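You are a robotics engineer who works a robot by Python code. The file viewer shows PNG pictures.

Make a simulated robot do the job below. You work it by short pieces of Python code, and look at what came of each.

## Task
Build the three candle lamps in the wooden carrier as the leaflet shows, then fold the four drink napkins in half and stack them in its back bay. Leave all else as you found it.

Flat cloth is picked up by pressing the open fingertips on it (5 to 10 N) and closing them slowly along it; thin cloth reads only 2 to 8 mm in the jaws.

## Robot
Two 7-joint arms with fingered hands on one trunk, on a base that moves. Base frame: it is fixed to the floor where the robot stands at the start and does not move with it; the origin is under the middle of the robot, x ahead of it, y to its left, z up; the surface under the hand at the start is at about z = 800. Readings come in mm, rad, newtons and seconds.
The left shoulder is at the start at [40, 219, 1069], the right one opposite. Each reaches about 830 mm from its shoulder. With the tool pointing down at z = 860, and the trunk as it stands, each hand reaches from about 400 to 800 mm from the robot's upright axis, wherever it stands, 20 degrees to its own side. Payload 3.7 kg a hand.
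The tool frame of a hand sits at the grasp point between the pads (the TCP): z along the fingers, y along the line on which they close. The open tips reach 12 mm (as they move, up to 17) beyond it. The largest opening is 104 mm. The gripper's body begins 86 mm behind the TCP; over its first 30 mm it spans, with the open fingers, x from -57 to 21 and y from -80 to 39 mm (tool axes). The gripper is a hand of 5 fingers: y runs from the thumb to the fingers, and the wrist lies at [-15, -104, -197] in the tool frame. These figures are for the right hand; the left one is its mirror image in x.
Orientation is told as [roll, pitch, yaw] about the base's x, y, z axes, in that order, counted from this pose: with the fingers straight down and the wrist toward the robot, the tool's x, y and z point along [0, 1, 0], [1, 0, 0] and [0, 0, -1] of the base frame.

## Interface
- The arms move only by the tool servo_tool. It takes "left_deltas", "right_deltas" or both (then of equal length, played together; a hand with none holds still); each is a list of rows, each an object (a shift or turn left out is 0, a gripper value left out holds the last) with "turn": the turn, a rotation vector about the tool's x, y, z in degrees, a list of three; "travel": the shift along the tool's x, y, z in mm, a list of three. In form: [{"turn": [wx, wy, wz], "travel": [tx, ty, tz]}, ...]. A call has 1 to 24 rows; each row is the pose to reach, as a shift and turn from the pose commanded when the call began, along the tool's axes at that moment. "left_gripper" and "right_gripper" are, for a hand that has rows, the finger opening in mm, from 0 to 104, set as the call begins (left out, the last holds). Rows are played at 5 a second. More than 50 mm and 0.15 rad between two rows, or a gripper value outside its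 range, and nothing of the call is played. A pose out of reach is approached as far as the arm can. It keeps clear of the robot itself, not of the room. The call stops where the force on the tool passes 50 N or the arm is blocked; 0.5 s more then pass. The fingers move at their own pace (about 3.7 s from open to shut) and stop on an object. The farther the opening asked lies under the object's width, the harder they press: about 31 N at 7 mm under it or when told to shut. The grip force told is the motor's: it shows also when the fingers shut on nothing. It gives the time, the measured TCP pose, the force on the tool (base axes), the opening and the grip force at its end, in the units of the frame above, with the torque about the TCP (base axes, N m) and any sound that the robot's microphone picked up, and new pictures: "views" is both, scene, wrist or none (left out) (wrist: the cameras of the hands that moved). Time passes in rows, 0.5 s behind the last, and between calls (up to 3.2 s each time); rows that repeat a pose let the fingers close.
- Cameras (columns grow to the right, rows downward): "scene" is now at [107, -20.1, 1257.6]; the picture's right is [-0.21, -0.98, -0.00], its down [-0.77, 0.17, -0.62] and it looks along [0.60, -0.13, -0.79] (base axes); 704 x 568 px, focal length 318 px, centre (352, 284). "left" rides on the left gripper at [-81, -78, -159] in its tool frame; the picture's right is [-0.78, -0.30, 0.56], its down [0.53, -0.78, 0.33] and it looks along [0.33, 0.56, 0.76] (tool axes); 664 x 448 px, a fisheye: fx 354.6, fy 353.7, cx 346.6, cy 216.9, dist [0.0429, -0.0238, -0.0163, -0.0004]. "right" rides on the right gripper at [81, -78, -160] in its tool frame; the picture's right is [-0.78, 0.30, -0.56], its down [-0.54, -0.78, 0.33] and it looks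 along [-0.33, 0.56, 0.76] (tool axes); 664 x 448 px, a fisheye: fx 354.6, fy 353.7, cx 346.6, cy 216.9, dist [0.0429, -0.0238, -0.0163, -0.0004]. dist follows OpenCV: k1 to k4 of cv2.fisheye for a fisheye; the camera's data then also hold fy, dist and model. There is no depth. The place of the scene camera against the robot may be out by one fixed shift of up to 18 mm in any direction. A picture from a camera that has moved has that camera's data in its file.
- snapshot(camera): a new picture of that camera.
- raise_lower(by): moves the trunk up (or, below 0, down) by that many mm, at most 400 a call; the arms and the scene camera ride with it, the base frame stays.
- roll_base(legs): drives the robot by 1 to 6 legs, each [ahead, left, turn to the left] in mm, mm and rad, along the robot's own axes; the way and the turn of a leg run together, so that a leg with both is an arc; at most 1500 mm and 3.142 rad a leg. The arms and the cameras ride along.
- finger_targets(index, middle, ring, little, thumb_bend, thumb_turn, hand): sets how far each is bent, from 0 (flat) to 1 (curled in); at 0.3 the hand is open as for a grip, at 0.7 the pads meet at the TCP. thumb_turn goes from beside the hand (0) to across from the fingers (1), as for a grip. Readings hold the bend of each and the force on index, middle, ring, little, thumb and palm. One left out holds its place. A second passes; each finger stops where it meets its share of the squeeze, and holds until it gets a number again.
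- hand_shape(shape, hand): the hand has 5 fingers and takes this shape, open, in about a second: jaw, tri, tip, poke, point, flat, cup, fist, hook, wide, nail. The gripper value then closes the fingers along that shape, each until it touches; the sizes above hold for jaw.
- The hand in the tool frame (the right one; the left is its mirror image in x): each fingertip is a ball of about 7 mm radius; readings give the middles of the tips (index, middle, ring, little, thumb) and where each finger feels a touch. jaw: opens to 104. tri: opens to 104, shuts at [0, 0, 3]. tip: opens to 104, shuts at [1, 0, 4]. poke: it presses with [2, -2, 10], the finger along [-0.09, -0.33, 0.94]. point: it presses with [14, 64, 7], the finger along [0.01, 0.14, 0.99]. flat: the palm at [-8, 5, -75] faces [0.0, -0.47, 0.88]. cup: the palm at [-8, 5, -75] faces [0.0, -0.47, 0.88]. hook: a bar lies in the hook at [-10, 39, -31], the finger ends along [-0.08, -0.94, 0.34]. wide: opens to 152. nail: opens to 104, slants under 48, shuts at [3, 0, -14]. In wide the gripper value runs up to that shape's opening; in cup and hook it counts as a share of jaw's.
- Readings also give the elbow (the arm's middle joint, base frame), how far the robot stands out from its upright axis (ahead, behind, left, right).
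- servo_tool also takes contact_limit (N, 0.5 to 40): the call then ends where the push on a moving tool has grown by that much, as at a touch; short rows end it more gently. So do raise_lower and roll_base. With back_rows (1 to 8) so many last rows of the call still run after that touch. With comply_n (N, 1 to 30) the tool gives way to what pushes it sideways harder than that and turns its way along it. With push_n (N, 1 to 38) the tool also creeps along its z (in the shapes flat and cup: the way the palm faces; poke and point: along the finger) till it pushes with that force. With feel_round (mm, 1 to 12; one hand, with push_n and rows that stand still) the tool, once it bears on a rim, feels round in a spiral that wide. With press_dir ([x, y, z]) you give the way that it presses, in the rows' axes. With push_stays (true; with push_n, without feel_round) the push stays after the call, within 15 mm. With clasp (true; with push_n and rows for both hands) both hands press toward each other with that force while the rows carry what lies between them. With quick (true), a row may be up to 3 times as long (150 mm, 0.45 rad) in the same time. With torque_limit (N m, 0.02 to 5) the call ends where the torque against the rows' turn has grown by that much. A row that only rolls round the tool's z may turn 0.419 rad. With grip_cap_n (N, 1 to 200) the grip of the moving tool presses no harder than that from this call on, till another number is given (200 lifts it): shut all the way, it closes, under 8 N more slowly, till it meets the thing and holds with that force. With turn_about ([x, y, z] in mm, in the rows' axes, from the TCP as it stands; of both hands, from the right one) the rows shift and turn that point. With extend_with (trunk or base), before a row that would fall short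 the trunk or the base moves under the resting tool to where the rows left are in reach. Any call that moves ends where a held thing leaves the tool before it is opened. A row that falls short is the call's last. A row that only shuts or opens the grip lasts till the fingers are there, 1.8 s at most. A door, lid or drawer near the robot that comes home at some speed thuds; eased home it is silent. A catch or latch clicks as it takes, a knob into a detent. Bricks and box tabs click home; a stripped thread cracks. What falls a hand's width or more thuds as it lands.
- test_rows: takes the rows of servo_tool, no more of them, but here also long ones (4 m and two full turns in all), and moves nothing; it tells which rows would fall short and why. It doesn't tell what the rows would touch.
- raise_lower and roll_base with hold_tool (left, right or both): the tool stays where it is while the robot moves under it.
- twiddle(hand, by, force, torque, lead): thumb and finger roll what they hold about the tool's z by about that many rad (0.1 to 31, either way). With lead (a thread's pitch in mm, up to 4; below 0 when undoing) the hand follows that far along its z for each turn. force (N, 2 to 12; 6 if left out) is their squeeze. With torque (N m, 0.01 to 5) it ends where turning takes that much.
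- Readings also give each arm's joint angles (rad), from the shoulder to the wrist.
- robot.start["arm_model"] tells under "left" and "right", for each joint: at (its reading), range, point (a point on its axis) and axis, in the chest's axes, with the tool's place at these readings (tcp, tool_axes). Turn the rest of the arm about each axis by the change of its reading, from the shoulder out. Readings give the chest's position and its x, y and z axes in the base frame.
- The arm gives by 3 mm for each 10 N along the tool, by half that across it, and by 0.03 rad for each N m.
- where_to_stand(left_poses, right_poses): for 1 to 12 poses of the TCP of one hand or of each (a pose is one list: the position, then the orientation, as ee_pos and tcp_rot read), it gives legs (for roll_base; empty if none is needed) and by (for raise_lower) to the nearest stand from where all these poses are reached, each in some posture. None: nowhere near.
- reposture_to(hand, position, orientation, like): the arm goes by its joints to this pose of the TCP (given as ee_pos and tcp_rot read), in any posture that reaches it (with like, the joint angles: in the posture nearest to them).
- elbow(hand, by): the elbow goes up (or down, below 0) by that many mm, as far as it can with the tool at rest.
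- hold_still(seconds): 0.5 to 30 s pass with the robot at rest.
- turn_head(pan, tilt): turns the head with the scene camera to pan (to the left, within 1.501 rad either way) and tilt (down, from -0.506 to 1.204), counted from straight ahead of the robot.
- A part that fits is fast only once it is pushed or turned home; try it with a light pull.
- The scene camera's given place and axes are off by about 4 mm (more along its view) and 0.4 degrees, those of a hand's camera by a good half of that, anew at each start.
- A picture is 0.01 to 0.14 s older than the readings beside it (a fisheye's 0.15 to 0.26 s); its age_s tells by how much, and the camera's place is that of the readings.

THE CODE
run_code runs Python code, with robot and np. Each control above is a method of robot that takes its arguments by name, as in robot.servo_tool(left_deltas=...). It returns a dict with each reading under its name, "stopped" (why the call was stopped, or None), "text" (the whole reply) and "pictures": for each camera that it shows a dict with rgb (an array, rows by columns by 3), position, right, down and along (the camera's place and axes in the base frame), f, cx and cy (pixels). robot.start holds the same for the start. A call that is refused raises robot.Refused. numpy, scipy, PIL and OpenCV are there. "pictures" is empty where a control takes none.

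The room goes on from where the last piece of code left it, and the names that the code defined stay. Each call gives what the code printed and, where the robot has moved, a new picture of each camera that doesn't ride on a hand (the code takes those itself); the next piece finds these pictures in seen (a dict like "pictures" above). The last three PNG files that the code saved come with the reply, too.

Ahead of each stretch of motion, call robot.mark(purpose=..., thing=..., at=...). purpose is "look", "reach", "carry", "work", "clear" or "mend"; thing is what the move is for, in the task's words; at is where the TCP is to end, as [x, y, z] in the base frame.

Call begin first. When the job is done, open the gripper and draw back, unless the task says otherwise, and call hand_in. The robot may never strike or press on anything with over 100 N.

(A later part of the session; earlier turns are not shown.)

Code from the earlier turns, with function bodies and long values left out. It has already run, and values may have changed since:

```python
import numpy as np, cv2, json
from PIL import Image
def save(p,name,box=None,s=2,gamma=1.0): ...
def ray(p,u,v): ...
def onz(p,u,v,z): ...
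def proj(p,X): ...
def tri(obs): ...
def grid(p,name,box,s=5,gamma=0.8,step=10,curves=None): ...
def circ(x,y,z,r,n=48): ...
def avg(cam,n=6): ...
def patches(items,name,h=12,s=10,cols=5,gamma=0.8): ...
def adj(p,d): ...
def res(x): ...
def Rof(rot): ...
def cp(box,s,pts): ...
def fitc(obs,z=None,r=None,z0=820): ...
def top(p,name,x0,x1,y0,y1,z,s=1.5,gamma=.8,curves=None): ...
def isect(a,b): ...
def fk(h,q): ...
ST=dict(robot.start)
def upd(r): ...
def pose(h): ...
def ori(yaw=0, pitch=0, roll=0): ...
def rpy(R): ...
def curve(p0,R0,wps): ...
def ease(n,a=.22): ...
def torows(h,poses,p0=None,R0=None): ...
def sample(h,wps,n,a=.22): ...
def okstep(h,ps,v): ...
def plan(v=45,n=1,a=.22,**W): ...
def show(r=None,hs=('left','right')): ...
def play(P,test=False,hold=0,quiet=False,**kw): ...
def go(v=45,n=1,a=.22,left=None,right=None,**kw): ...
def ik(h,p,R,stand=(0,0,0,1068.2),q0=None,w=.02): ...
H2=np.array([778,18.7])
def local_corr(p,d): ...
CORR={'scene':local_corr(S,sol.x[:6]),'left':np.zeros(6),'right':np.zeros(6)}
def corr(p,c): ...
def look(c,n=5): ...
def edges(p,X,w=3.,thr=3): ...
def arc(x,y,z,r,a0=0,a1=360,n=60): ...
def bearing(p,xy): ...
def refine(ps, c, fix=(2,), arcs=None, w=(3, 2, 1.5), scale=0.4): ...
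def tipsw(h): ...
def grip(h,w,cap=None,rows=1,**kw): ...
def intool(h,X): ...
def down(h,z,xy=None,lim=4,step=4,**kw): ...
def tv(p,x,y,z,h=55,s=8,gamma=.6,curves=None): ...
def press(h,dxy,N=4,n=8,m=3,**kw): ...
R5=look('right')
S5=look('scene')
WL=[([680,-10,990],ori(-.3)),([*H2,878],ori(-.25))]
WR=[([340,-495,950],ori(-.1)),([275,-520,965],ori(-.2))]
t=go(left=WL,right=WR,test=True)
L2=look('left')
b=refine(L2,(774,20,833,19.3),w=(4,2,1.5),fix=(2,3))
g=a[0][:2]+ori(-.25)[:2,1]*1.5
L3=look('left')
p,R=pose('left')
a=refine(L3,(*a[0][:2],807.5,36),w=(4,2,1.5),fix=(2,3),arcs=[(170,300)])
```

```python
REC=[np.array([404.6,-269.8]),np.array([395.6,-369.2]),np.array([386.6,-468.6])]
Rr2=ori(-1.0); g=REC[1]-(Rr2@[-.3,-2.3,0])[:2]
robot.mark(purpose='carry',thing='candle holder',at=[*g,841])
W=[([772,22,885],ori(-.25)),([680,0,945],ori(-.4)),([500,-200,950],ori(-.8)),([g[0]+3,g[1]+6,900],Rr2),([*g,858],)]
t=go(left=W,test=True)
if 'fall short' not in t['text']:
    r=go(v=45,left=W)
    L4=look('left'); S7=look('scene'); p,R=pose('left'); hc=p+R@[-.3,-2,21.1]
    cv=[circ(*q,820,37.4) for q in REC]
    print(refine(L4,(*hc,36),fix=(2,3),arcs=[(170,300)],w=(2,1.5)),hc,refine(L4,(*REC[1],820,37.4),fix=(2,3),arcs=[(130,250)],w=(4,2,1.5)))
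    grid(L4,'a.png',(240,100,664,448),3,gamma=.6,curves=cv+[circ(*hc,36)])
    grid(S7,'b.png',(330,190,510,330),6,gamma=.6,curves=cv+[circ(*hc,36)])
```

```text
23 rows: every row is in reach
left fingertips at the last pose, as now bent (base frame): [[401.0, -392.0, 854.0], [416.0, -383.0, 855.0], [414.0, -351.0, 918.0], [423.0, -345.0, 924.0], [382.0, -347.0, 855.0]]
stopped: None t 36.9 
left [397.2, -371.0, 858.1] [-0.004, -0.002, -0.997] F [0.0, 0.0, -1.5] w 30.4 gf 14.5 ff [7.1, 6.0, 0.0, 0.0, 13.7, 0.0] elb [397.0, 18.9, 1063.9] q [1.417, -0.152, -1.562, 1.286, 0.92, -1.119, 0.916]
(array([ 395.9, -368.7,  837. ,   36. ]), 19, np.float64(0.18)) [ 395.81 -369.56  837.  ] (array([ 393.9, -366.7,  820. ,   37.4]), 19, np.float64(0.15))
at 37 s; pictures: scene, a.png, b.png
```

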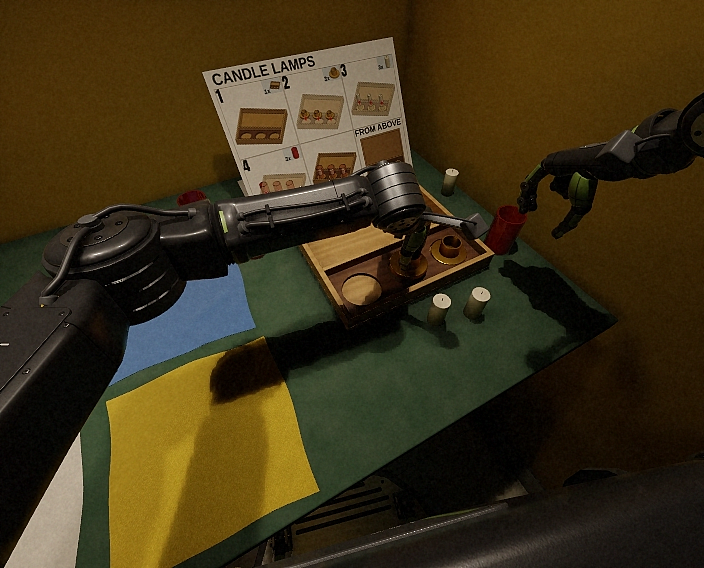

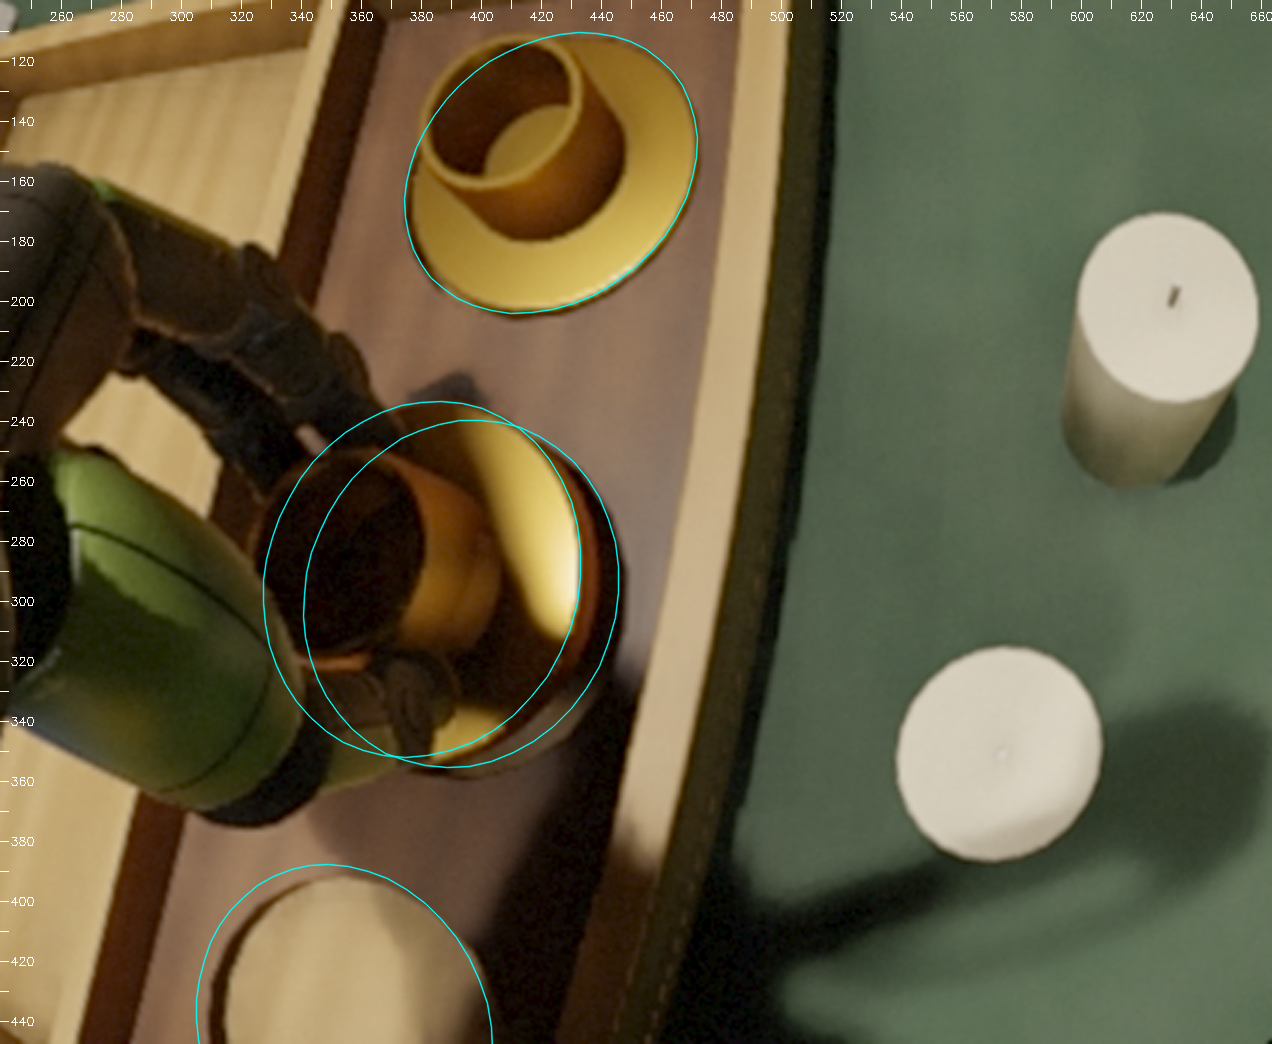

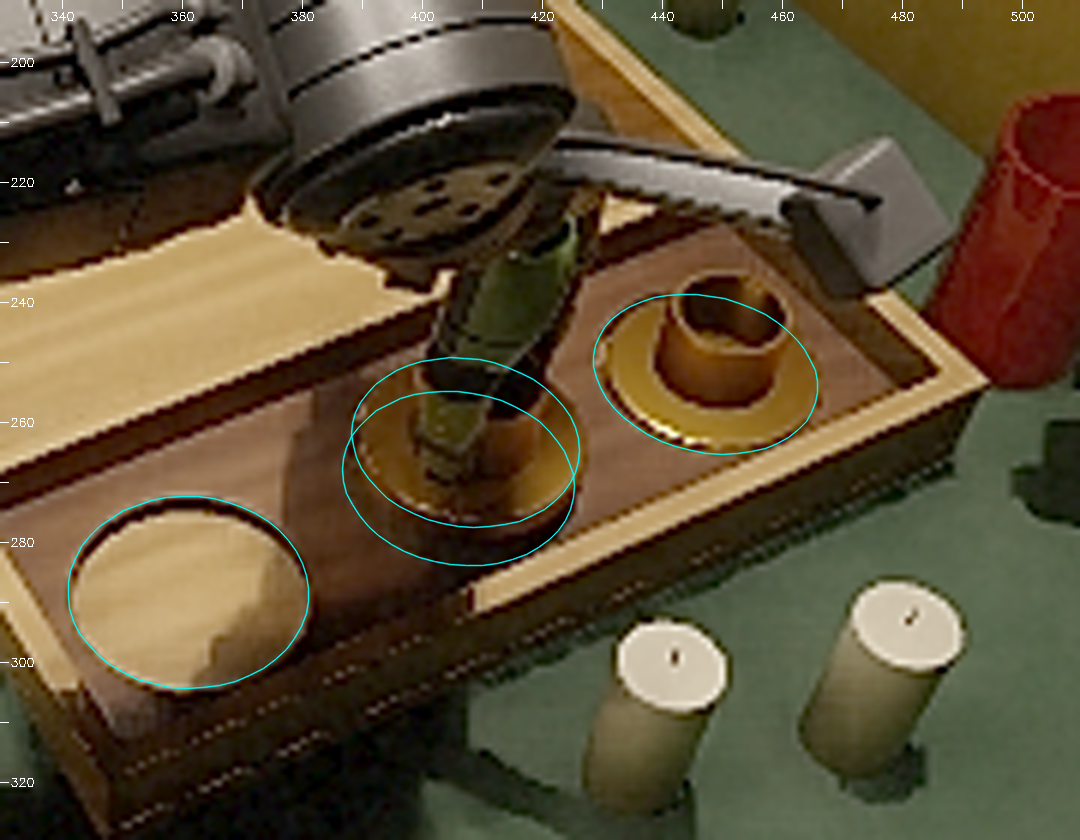

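```python
hs=[refine(L4,(402,-267.5,820,37.4),fix=(2,3),arcs=[(-140,-70)],w=(3,2,1.5)),refine(L4,(393.9,-366.7,820,37.4),fix=(2,3),arcs=[(120,250)],w=(2,1.5)),refine(L4,(386,-468,820.3,36),fix=(2,3),arcs=[(60,320)],w=(2,1.5))]
print(hs)
print(refine(L4,(*hc,36),fix=(2,3),arcs=[(110,290)],w=(2,1.5)),refine(L4,(hc[0],hc[1],hc[2]+25.5,16.7),fix=(2,3),arcs=[(100,330)],w=(2,1.5)))
cv=[circ(*h[0][:2],820,37.4) for h in hs]
Image.fromarray(np.hstack([top(L4,None,330,460,-520,-240,820,4.5,.55,curves=cv)])).save('a.png')
Image.fromarray(np.hstack([tv(L4,*hc,s=7,gamma=.55,curves=[circ(395.9,-368.7,0,36)])])).save('b.png')
```

```text
[(array([ 400.7, -267.5,  820. ,   37.4]), 10, np.float64(0.24)), (array([ 393.9, -366.7,  820. ,   37.4]), 20, np.float64(0.18)), (array([ 385.2, -467.8,  820.3,   36. ]), 43, np.float64(0.4))]
(array([ 395.9, -368.7,  837. ,   36. ]), 27, np.float64(0.12)) (array([ 395. , -369.9,  862.5,   16.7]), 31, np.float64(0.28))
at 37 s; pictures: a.png, b.png
```

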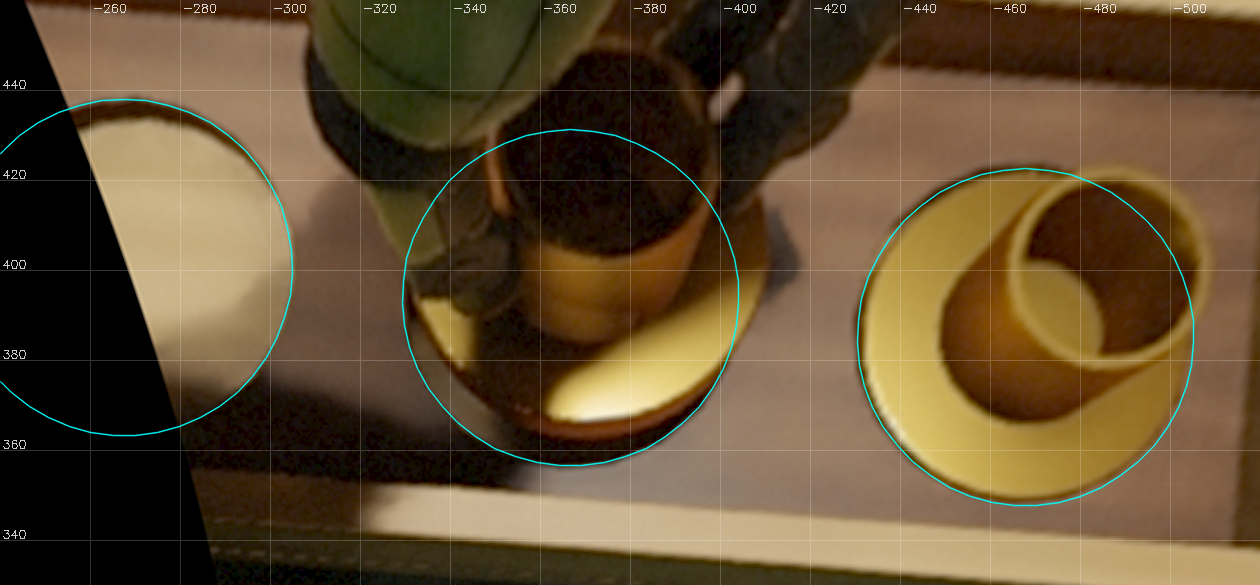

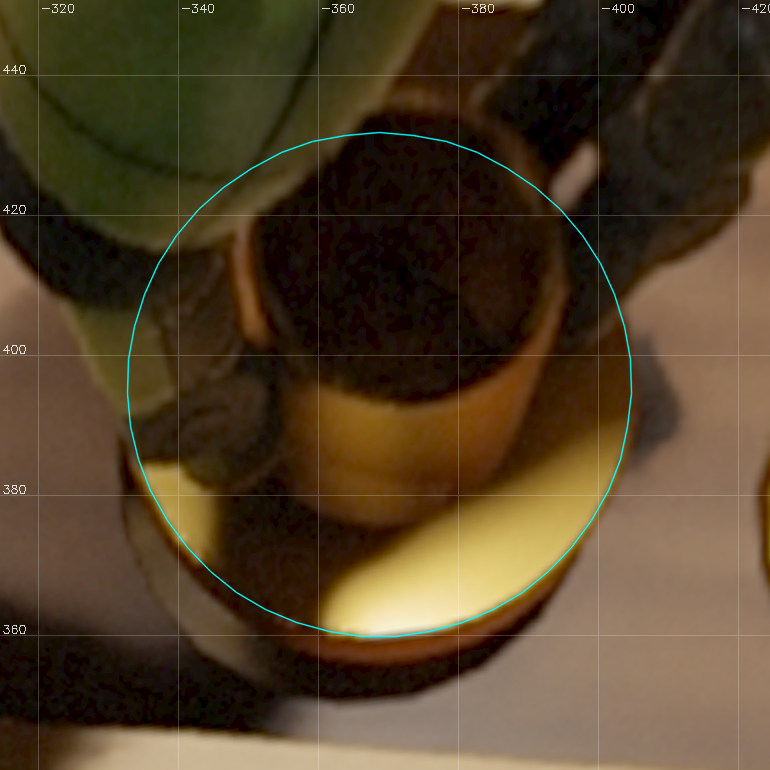

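```python
p,R=pose('left')
r=down('left',837,p[:2]+[-2.2,2.0],lim=4,step=3)
print(ST['left_wrist_torque'])
L5=look('left'); S5=look('scene')
grid(L5,'a.png',(280,180,500,400),4,gamma=.55)
grid(S5,'b.png',(360,220,480,320),8,gamma=.6)
```

```text
stopped: stopped in row 8 (left hand): the force on the tool changed by as much as was asked; the commanded pose now lies on the row's line, as far along as the tool got t 39.0 
left [396.0, -368.6, 842.9] [-0.004, 0.0, -0.997] F [0.8, 0.0, -1.2] w 29.7 gf 15.2 ff [7.7, 6.5, 0.0, 0.0, 13.7, 0.0] elb [397.1, 19.9, 1058.0] q [1.398, -0.147, -1.593, 1.288, 0.899, -1.093, 0.935]
[0.0, -0.02, 0.0]
at 39 s; pictures: scene, a.png, b.png
```

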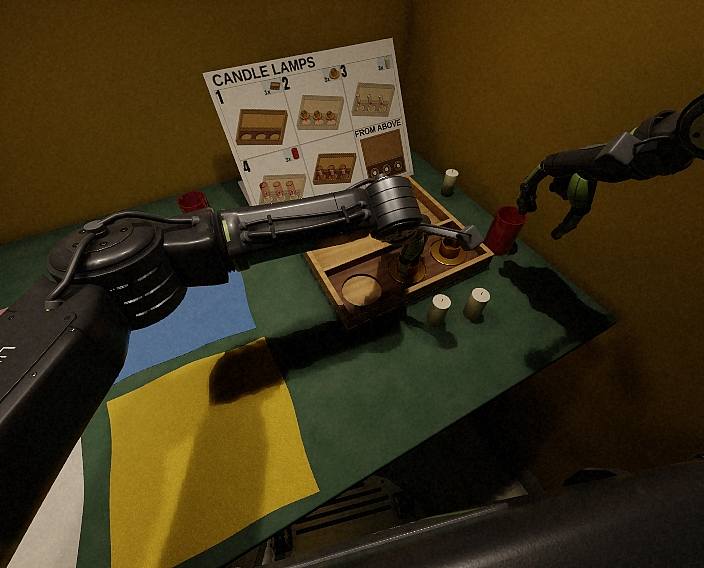

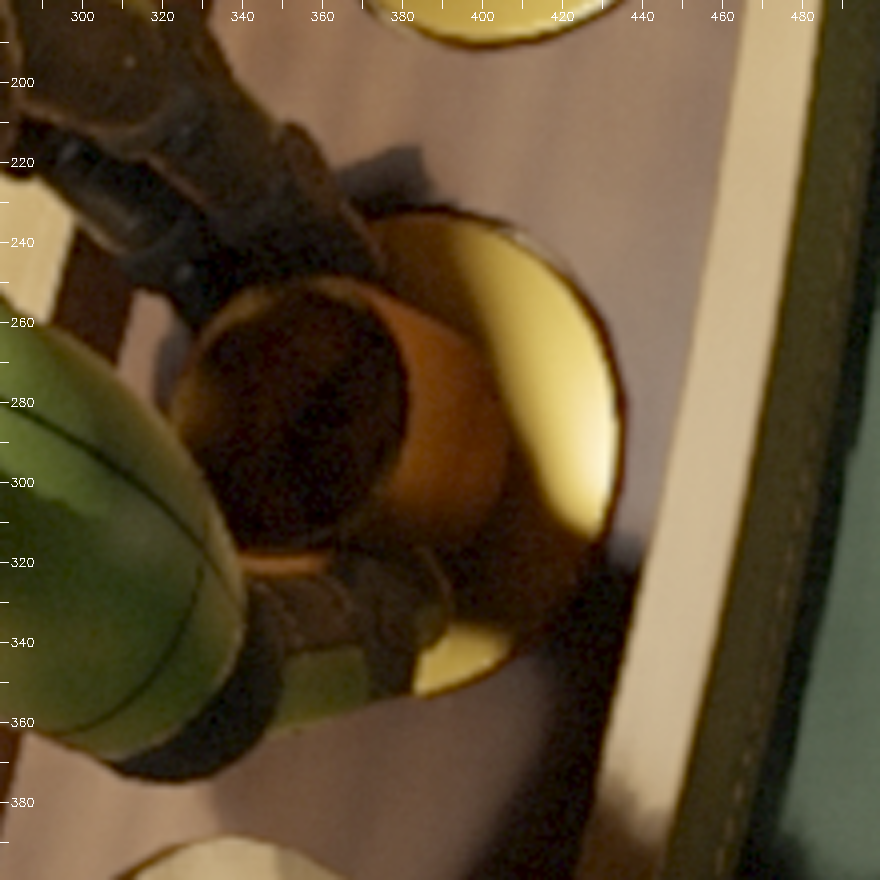

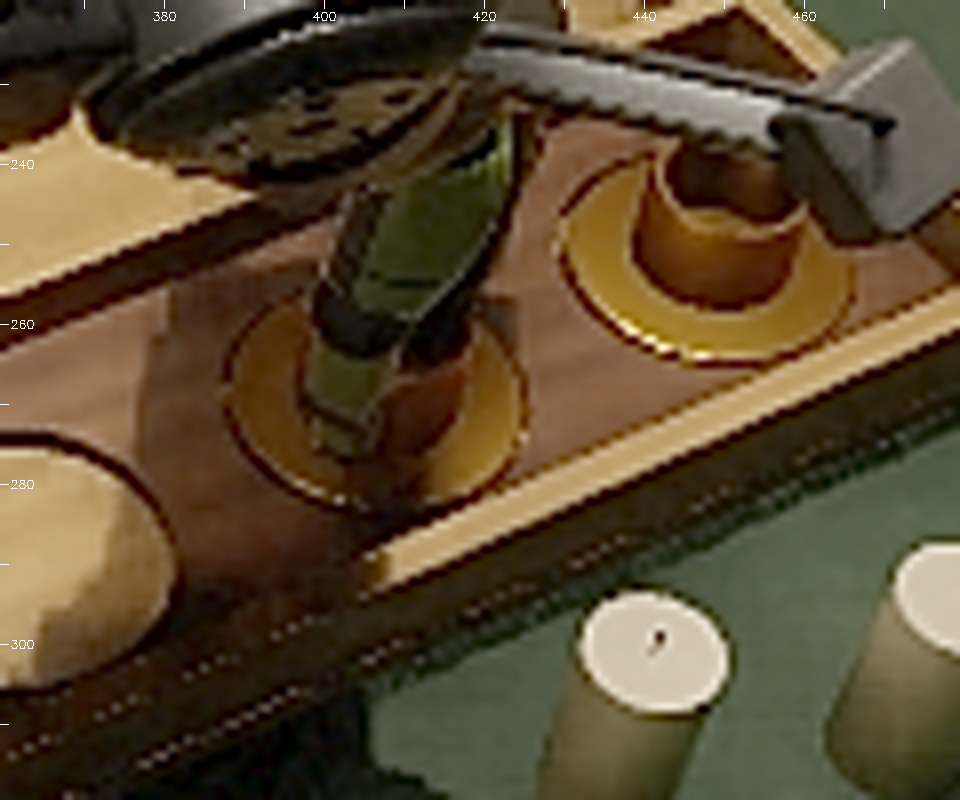

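```python
robot.mark(purpose='clear',thing='candle holder',at=[396,-368,890])
r=grip('left',50)
H3=np.array([816.3,150.3]); R3o=ori(-.05)
robot.mark(purpose='reach',thing='candle holder',at=[818,150,828])
p,R=pose('left')
W=[(p+[0,0,50],),([470,-240,945],ori(-.8)),([700,40,945],ori(-.25)),([817.5,150.3,878],R3o)]
t=go(left=W,test=True)
if 'fall short' not in t['text']:
    r=go(left=W)
    L2=look('left')
    a=refine(L2,(*H3,807.5,36),w=(6,3,1.5),fix=(2,3),arcs=[(60,320)]); b=refine(L2,(*H3,833,16.7),w=(4,2,1.5),fix=(2,3)); print(a,b)
    grid(L2,'a.png',(260,180,520,400),4,gamma=.6,curves=[circ(*a[0]),circ(*b[0])]+[t[None] for t in tipsw('left')])
```

```text
stopped: None t 40.3 
left [394.8, -369.1, 843.9] [-0.004, -0.002, -0.997] F [0.3, 0.2, 0.1] w 50.2 gf 0.1 ff [0.0, 0.0, 0.0, 0.0, 0.0, 0.0] elb [397.1, 19.9, 1059.2] q [1.398, -0.148, -1.593, 1.29, 0.899, -1.094, 0.937]
26 rows: every row is in reach
left fingertips at the last pose, as now bent (base frame): [[851.0, 139.0, 876.0], [852.0, 157.0, 876.0], [814.0, 175.0, 938.0], [813.0, 187.0, 943.0], [785.0, 151.0, 877.0]]
stopped: None t 46.4 
left [819.8, 149.4, 879.6] [-0.002, 0.003, -0.054] F [-0.1, 0.1, 0.3] w 50.2 gf 0.0 ff [0.1, 0.0, 0.0, 0.1, 0.0, 0.0] elb [439.0, 270.0, 1080.1] q [1.431, 0.67, -1.354, 0.738, 1.15, -0.977, 0.431]
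(array([819.6, 151.1, 807.5,  36. ]), 38, np.float64(0.19)) (array([817.3, 151.1, 833. ,  16.7]), 46, np.float64(0.41))
at 46 s; pictures: scene, a.png
```

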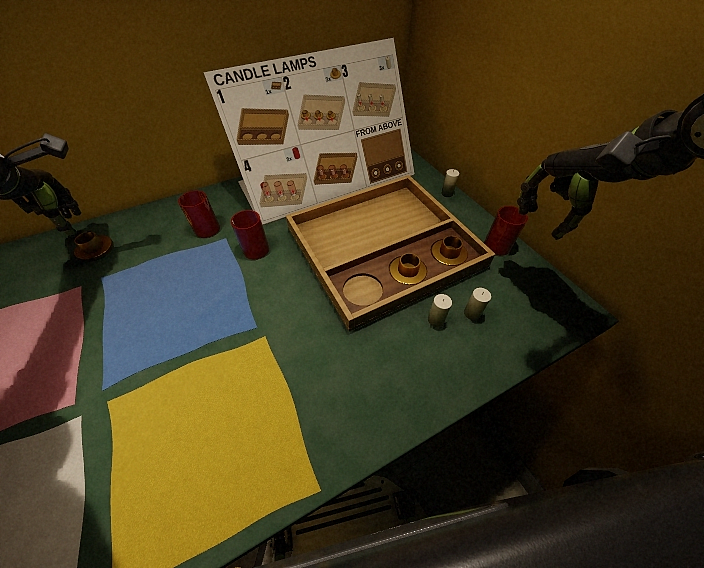

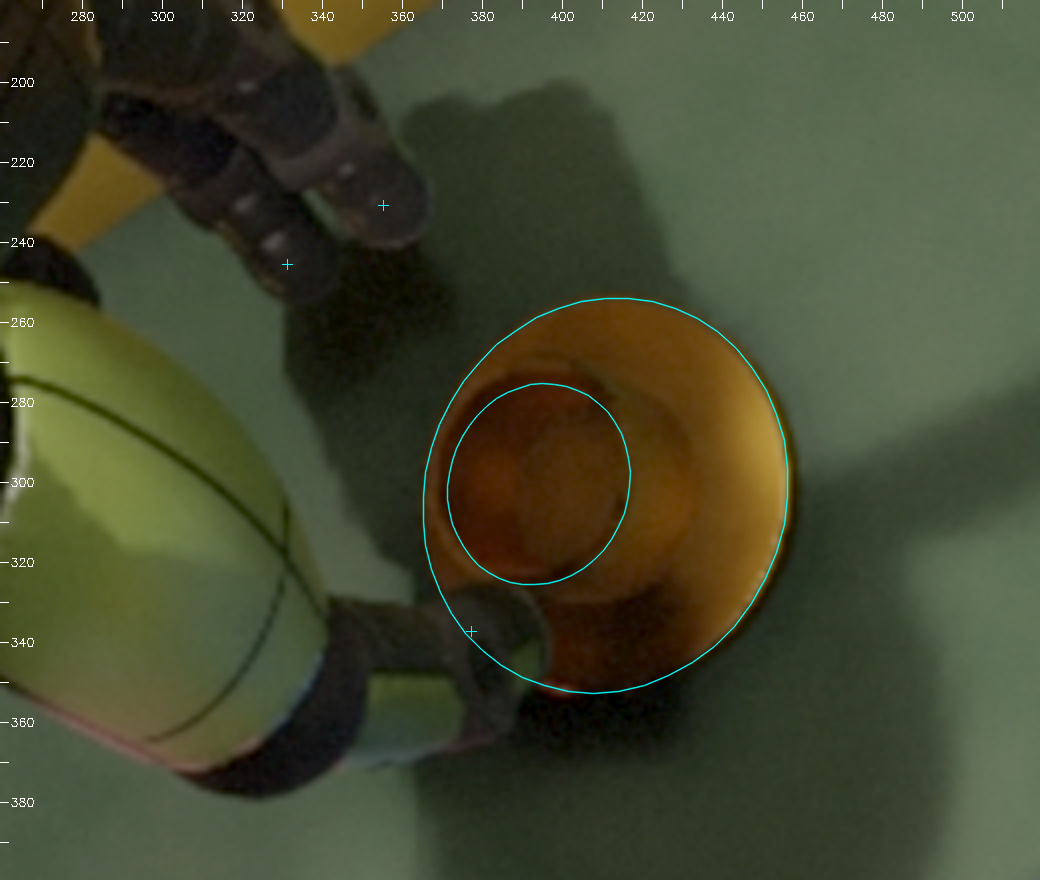

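```python
g=np.array([820.2,151.])
robot.mark(purpose='reach',thing='candle holder',at=[*g,828])
r=go(v=16,left=[([*g,850],R3o),([*g,827.5],)])
r=grip('left',0,cap=15); print(ST['left_fingertips'])
L3=look('left'); p,R=pose('left')
a=refine(L3,(819,151,807.5,36),w=(4,2,1.5),fix=(2,3),arcs=[(150,300)]); off=intool('left',a[0]); print(a,off)
if ST['left_gripper_width']>25:
    Rr1=ori(-.95); g=REC[0]+[-2,2.2]-(Rr1@[off[0],off[1],0])[:2]
    robot.mark(purpose='carry',thing='candle holder',at=[*g,842])
    W=[(p+[-3,0,50],),([680,70,935],ori(-.3)),([480,-150,935],ori(-.8)),([g[0]+3,g[1]+6,895],Rr1),([*g,857],)]
    t=go(left=W,test=True)
    if 'fall short' not in t['text']:
        r=go(v=45,left=W)
        L4=look('left'); p,R=pose('left'); hc=p+R@off
        a=refine(L4,(*hc,36),fix=(2,3),arcs=[(120,290)],w=(2,1.5)); b=refine(L4,(*(REC[0]+[-2,2.2]),821,37.4),fix=(2,3),arcs=[(125,245)],w=(3,2,1.5)); c=refine(L4,(*(REC[1]+[-2,2.2]),821.3,36),fix=(2,3),arcs=[(60,320)],w=(3,2,1.5))
        print(hc,a,b,c)
        grid(L4,'a.png',(280,100,520,400),4,gamma=.55,curves=[circ(*a[0]),circ(*b[0]),circ(*c[0])])
```

```text
stopped: None t 47.5 
left [820.6, 151.0, 827.6] [0.003, -0.003, -0.047] F [0.2, 0.1, 0.2] w 50.2 gf 0.1 ff [0.0, 0.0, 0.0, 0.0, 0.0, 0.0] elb [437.9, 263.0, 1060.9] q [1.365, 0.646, -1.419, 0.684, 1.175, -0.857, 0.454]
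stopped: None t 49.2 
left [820.6, 151.1, 827.9] [0.003, -0.005, -0.047] F [0.4, 0.2, 0.6] w 27.5 gf 10.8 ff [6.8, 4.3, 0.1, 0.0, 10.8, 0.1] elb [437.9, 263.0, 1060.9] q [1.365, 0.646, -1.419, 0.686, 1.173, -0.855, 0.454]
[[-8.9, 16.8, 4.8], [9.1, 16.5, 3.9], [25.2, -6.4, -60.8], [36.6, -6.9, -66.4], [0.4, -31.7, 2.4]]
(array([815.9, 149.9, 807.5,  36. ]), 23, np.float64(0.28)) [-1.5 -4.7 20.4]
23 rows: every row is in reach
left fingertips at the last pose, as now bent (base frame): [[408.0, -289.0, 851.0], [422.0, -278.0, 852.0], [421.0, -250.0, 916.0], [430.0, -243.0, 922.0], [388.0, -244.0, 853.0]]
stopped: None t 54.2 
left [404.6, -270.0, 856.1] [0.002, 0.002, -0.951] F [-0.1, 0.0, -1.2] w 26.4 gf 14.9 ff [9.6, 6.2, 0.0, 0.0, 15.0, 0.1] elb [435.1, 108.0, 1056.1] q [1.389, 0.155, -1.559, 1.717, 0.84, -1.229, 1.056]
[ 400.66 -266.99  835.71] (array([ 399.5, -266.1,  835.7,   36. ]), 27, np.float64(0.12)) (array([ 402.9, -266.6,  821. ,   37.4]), 18, np.float64(0.16)) (array([ 392.8, -367.6,  821.3,   36. ]), 40, np.float64(0.18))
at 54 s; pictures: scene, a.png
```

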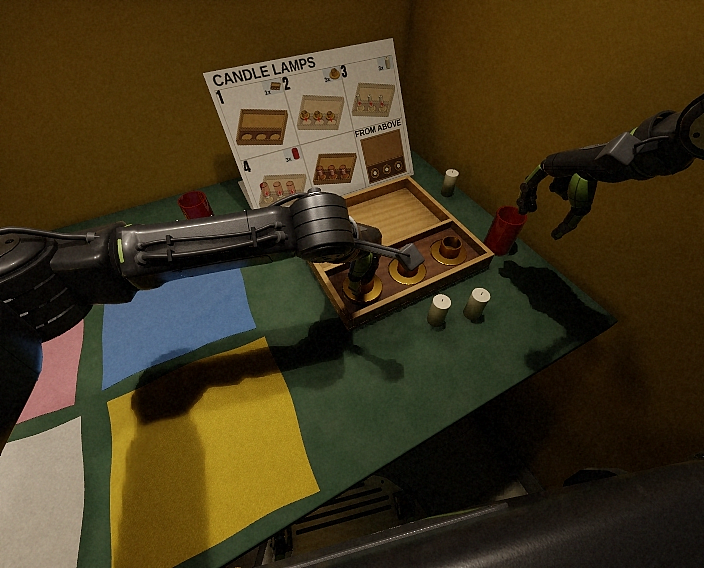

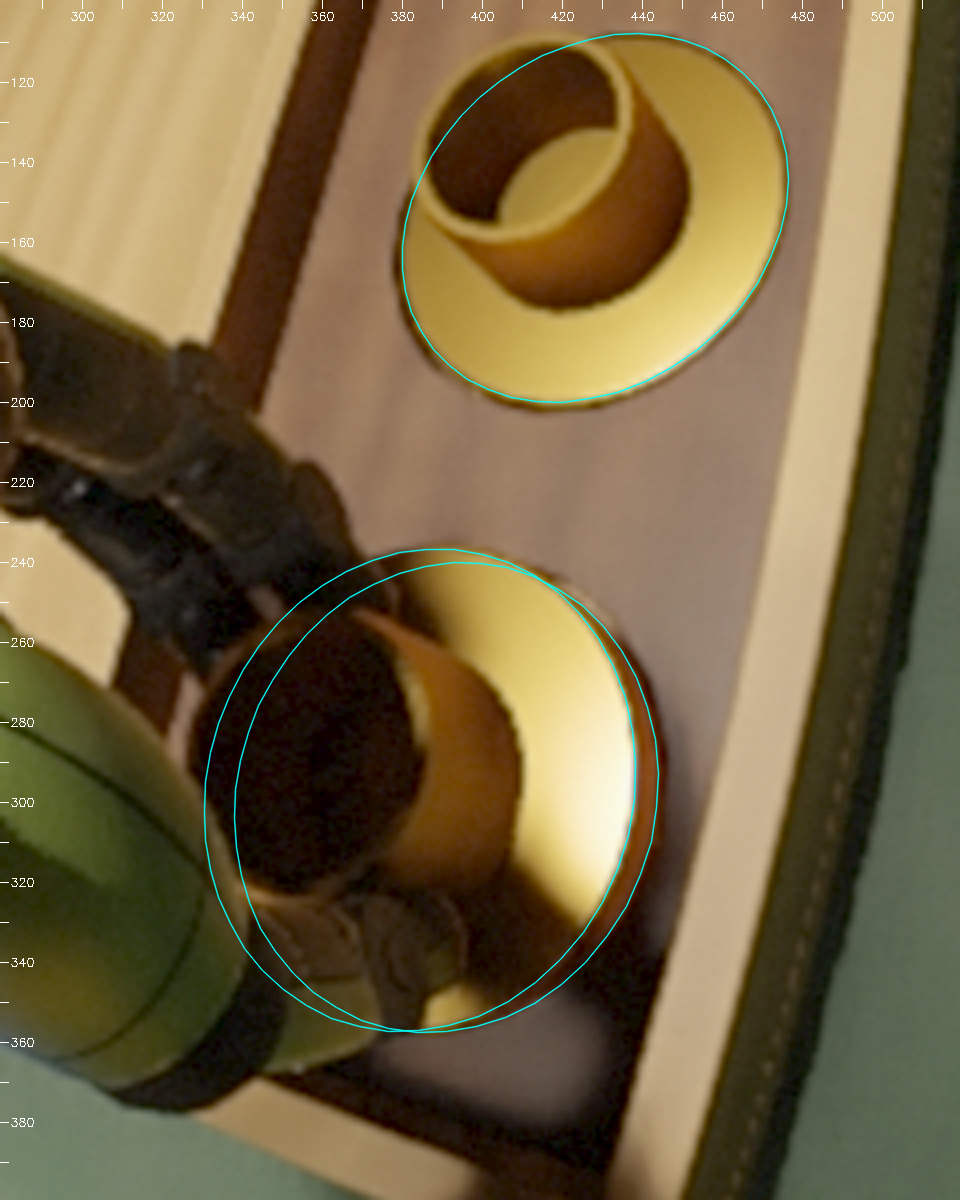

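```python
r=down('left',837,p[:2]+[2.5,-1.5],lim=4,step=3)
print(ST['left_wrist_torque'])
L5=look('left'); S5=look('scene')
grid(L5,'a.png',(280,180,500,400),4,gamma=.55)
grid(S5,'b.png',(320,230,440,330),8,gamma=.6)
```

```text
stopped: stopped in row 7 (left hand): the force on the tool changed by as much as was asked; the commanded pose now lies on the row's line, as far along as the tool got t 56.2 
left [407.8, -271.1, 842.1] [0.002, 0.003, -0.951] F [0.2, 0.0, -1.2] w 27.1 gf 15.5 ff [10.3, 5.7, 0.0, 0.0, 14.8, 0.1] elb [433.9, 107.8, 1051.1] q [1.375, 0.154, -1.587, 1.695, 0.82, -1.194, 1.059]
[0.02, 0.02, -0.01]
at 56 s; pictures: scene, a.png, b.png
```

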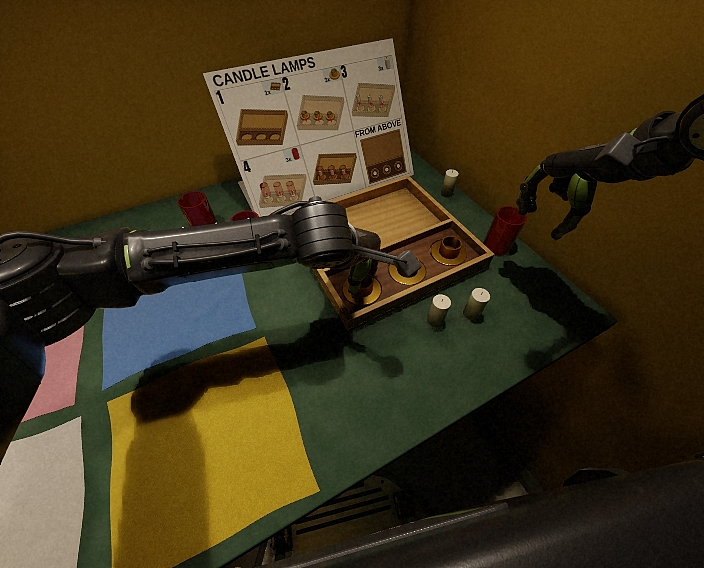

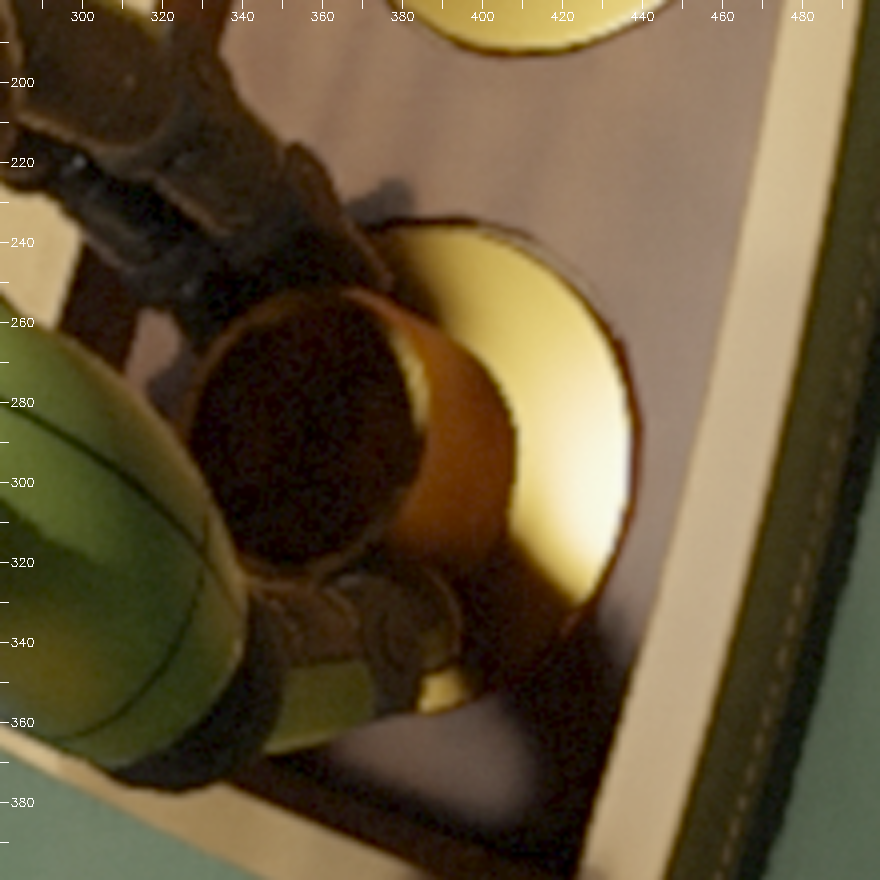

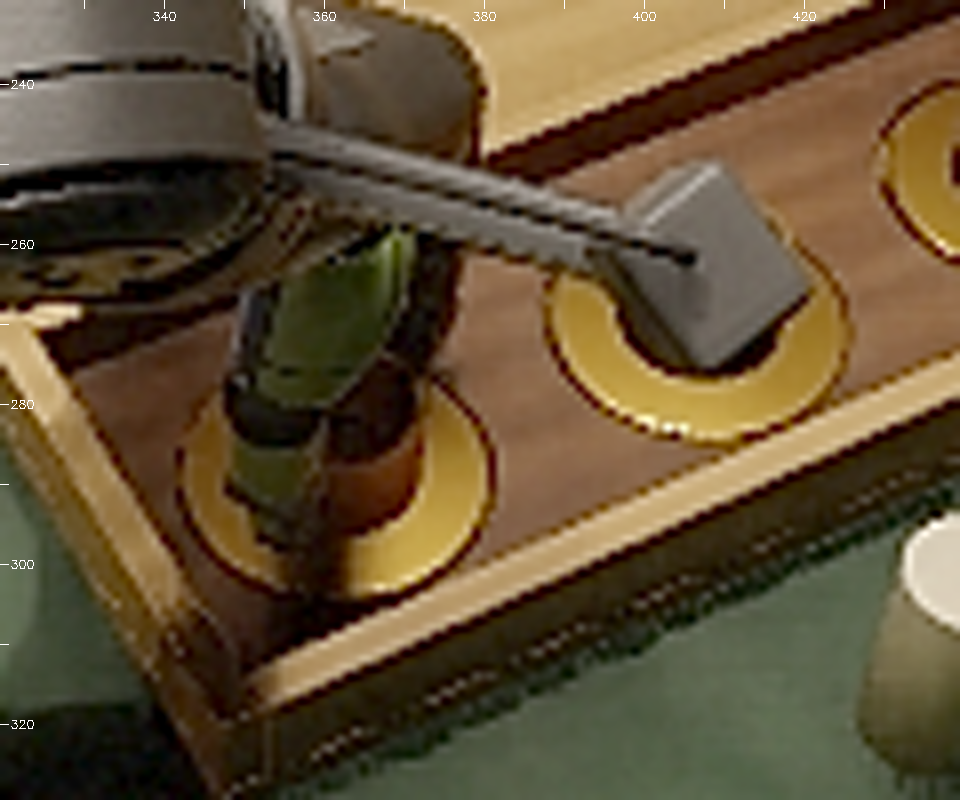

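```python
robot.mark(purpose='clear',thing='candle holder',at=[408,-271,890])
r=grip('left',50)
C1=np.array([286.7,-349.]);C2=np.array([260.8,-413.5]);C3=np.array([550.,-622.])
robot.mark(purpose='reach',thing='candle',at=[263,-413,851])
p,R=pose('left'); Rc2=ori(.1)
WL=[(p+[0,0,55],),([500,-210,950],ori(-.75)),([627,-143,960],ori(-.5))]; WR=[([268,-480,950],ori(-.08)),([262.5,-413,890],Rc2)]
t=go(left=WL,right=WR,test=True)
if 'fall short' not in t['text']:
    r=go(left=WL,right=WR)
    R2=look('right')
    a=refine(R2,(*C2,861,15),w=(9,4,2),fix=(2,3)); print(a,refine(R2,a[0]), refine(R2,(*C1,861,15),w=(9,4,2)))
    grid(R2,'a.png',(60,100,460,400),3,gamma=.6,curves=[circ(*a[0]),circ(*a[0][:2],801,15)]+[t[None] for t in tipsw('right')])
```

```text
stopped: None t 57.5 
left [407.4, -271.7, 842.1] [0.002, 0.002, -0.951] F [0.0, 0.1, 0.1] w 50.6 gf 0.1 ff [0.1, 0.0, 0.1, 0.0, 0.1, 0.0] elb [433.9, 107.8, 1051.1] q [1.374, 0.152, -1.587, 1.693, 0.819, -1.194, 1.059]
11 rows: every row is in reach
left fingertips at the last pose, as now bent (base frame): [[651.0, -166.0, 956.0], [659.0, -151.0, 956.0], [634.0, -118.0, 1017.0], [638.0, -106.0, 1024.0], [597.0, -126.0, 957.0]]
right fingertips at the last pose, as now bent (base frame): [[293.0, -401.0, 886.0], [294.0, -419.0, 886.0], [258.0, -439.0, 945.0], [258.0, -451.0, 951.0], [231.0, -416.0, 887.0]]
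stopped: None t 60.2 
left [627.5, -142.6, 960.9] [-0.004, -0.002, -0.506] F [0.0, 0.1, 0.4] w 50.2 gf 0.0 ff [0.1, 0.0, 0.0, 0.0, 0.0, 0.1] elb [451.0, 199.2, 1112.0] q [1.56, 0.449, -1.4, 1.415, 1.063, -1.283, 0.845]
right [262.7, -413.1, 890.2] [0.002, 0.0, 0.1] F [0.0, -0.2, 0.4] w 47.7 gf 0.1 ff [0.1, 0.1, 0.1, 0.0, 0.1, 0.0] elb [-103.1, -494.1, 969.0] q [-0.033, 1.093, 0.206, 2.328, 1.196, -1.372, 0.175]
(array([ 260.5, -412. ,  861. ,   15. ]), 58, np.float64(0.24)) (array([ 260.5, -411.9,  861. ,   14.8]), 58, np.float64(0.02)) (array([ 286.7, -348.7,  861. ,   15.1]), 59, np.float64(0.21))
at 60 s; pictures: scene, a.png
```

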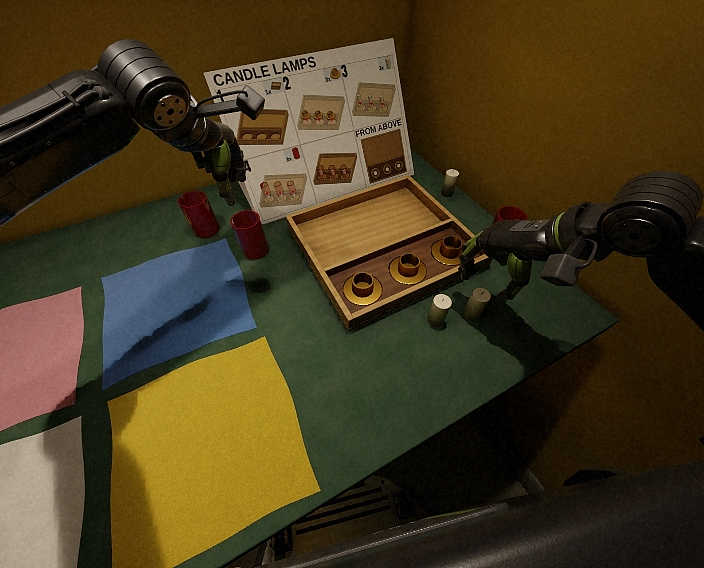

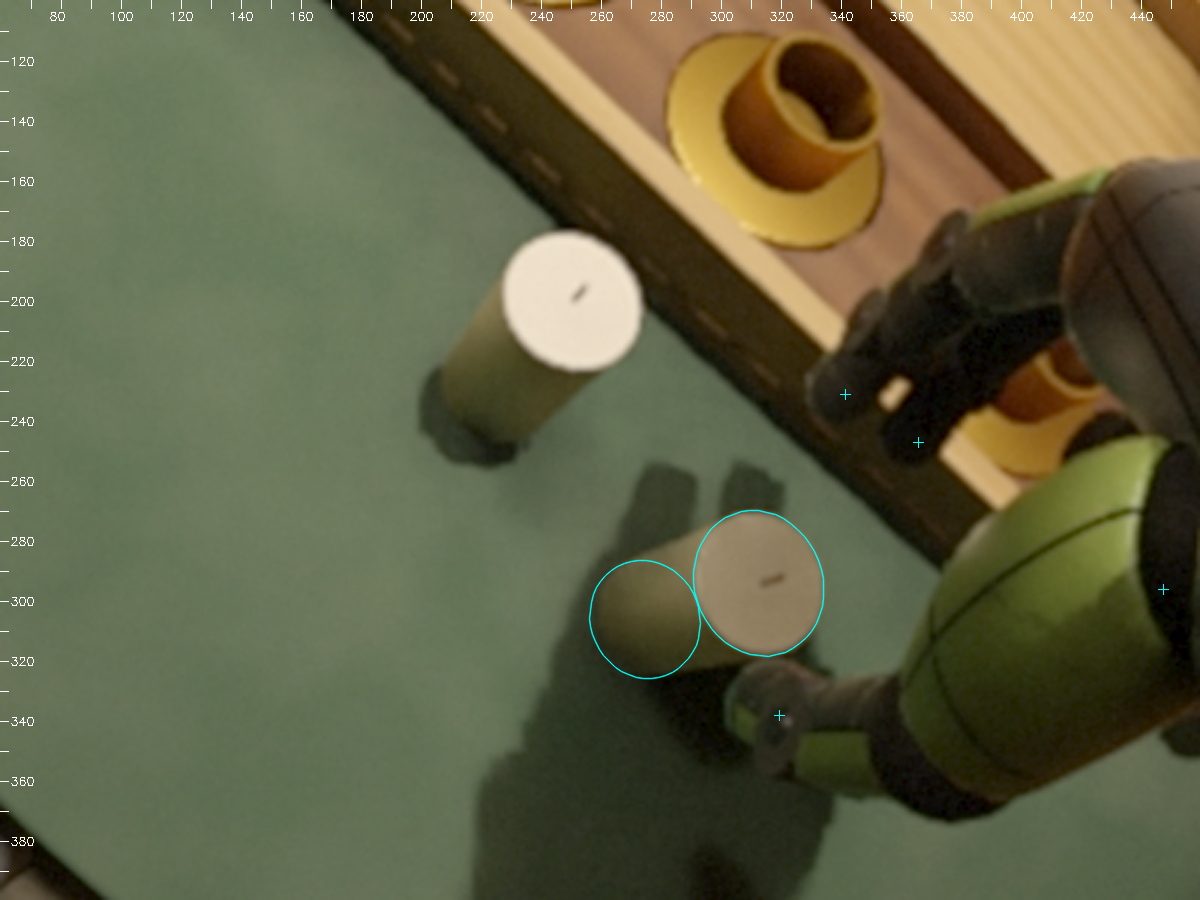

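```python
g=np.array([261.6,-411.9])
r=go(v=14,right=[([*g,868],Rc2),([*g,850],)])
r=grip('right',0,cap=10); print(ST['right_fingertips'])
R3=look('right'); p,R=pose('right')
a=refine(R3,(259.5,-412,861,14.9),w=(6,3,1.5),fix=(2,3),arcs=[(30,300)]); b=refine(R3,(260,-412,801,14.9),w=(4,2,1.5),fix=(2,3),arcs=[(100,260)]); print(a,b,intool('right',a[0]),intool('right',b[0]))
grid(R3,'a.png',(240,200,420,380),5,gamma=.6,curves=[circ(*a[0]),circ(*b[0])])
offc=intool('right',a[0])
if ST['right_gripper_width']>12:
    Rs=ori(0); g=np.array([395.5,-369.7])-(Rs@[offc[0],offc[1],0])[:2]
    robot.mark(purpose='carry',thing='candle',at=[*g,871])
    W=[(p+[0,0,45],),([330,-392,922],ori(.05)),([*g,906],Rs)]
    r=go(v=30,right=W)
    R4=look('right'); S4=look('scene'); p,R=pose('right'); ct=p+R@offc; cb=ct-[0,0,60]
    cv=[circ(*ct,14.9),circ(*cb,14.9),circ(395.5,-369.7,846,16.7),circ(395.5,-369.7,820.3,36)]
    grid(R4,'b.png',(220,200,420,380),6,gamma=.6,curves=cv); grid(S4,'c.png',(370,200,450,300),10,gamma=.6,curves=cv)
```

```text
stopped: None t 61.4 
right [261.2, -412.3, 850.0] [0.002, 0.002, 0.097] F [0.0, 0.1, 0.3] w 47.7 gf 0.1 ff [0.0, 0.1, 0.0, 0.1, 0.1, 0.1] elb [-114.9, -479.0, 950.9] q [-0.134, 1.031, 0.182, 2.309, 1.093, -1.299, 0.122]
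stopped: None t 63.1 
right [261.4, -412.1, 849.9] [0.002, 0.002, 0.097] F [0.0, 0.2, 0.3] w 20.9 gf 9.8 ff [5.7, 5.1, 0.0, 0.0, 10.3, 0.1] elb [-114.9, -479.0, 950.9] q [-0.133, 1.031, 0.18, 2.309, 1.093, -1.299, 0.124]
[[9.3, 15.0, 3.6], [-9.4, 17.4, 3.8], [-25.1, -7.2, -60.0], [-35.4, -8.1, -65.0], [0.0, -20.6, 3.5]]
(array([ 262.6, -412.9,  861. ,   14.9]), 40, np.float64(0.17)) (array([ 262.8, -414.5,  801. ,   14.9]), 23, np.float64(0.22)) [ -0.9   1.1 -11.1] [-2.6  1.3 48.9]
stopped: None t 65.6 
right [394.0, -367.8, 906.1] [-0.002, -0.007, 0.005] F [-0.2, 0.1, -0.3] w 20.5 gf 10.0 ff [5.8, 5.2, 0.0, 0.1, 10.0, 0.0] elb [60.2, -482.1, 946.0] q [0.7, 0.775, -0.461, 2.08, 0.892, -1.573, 0.394]
at 66 s; pictures: scene, a.png, b.png, c.png
```

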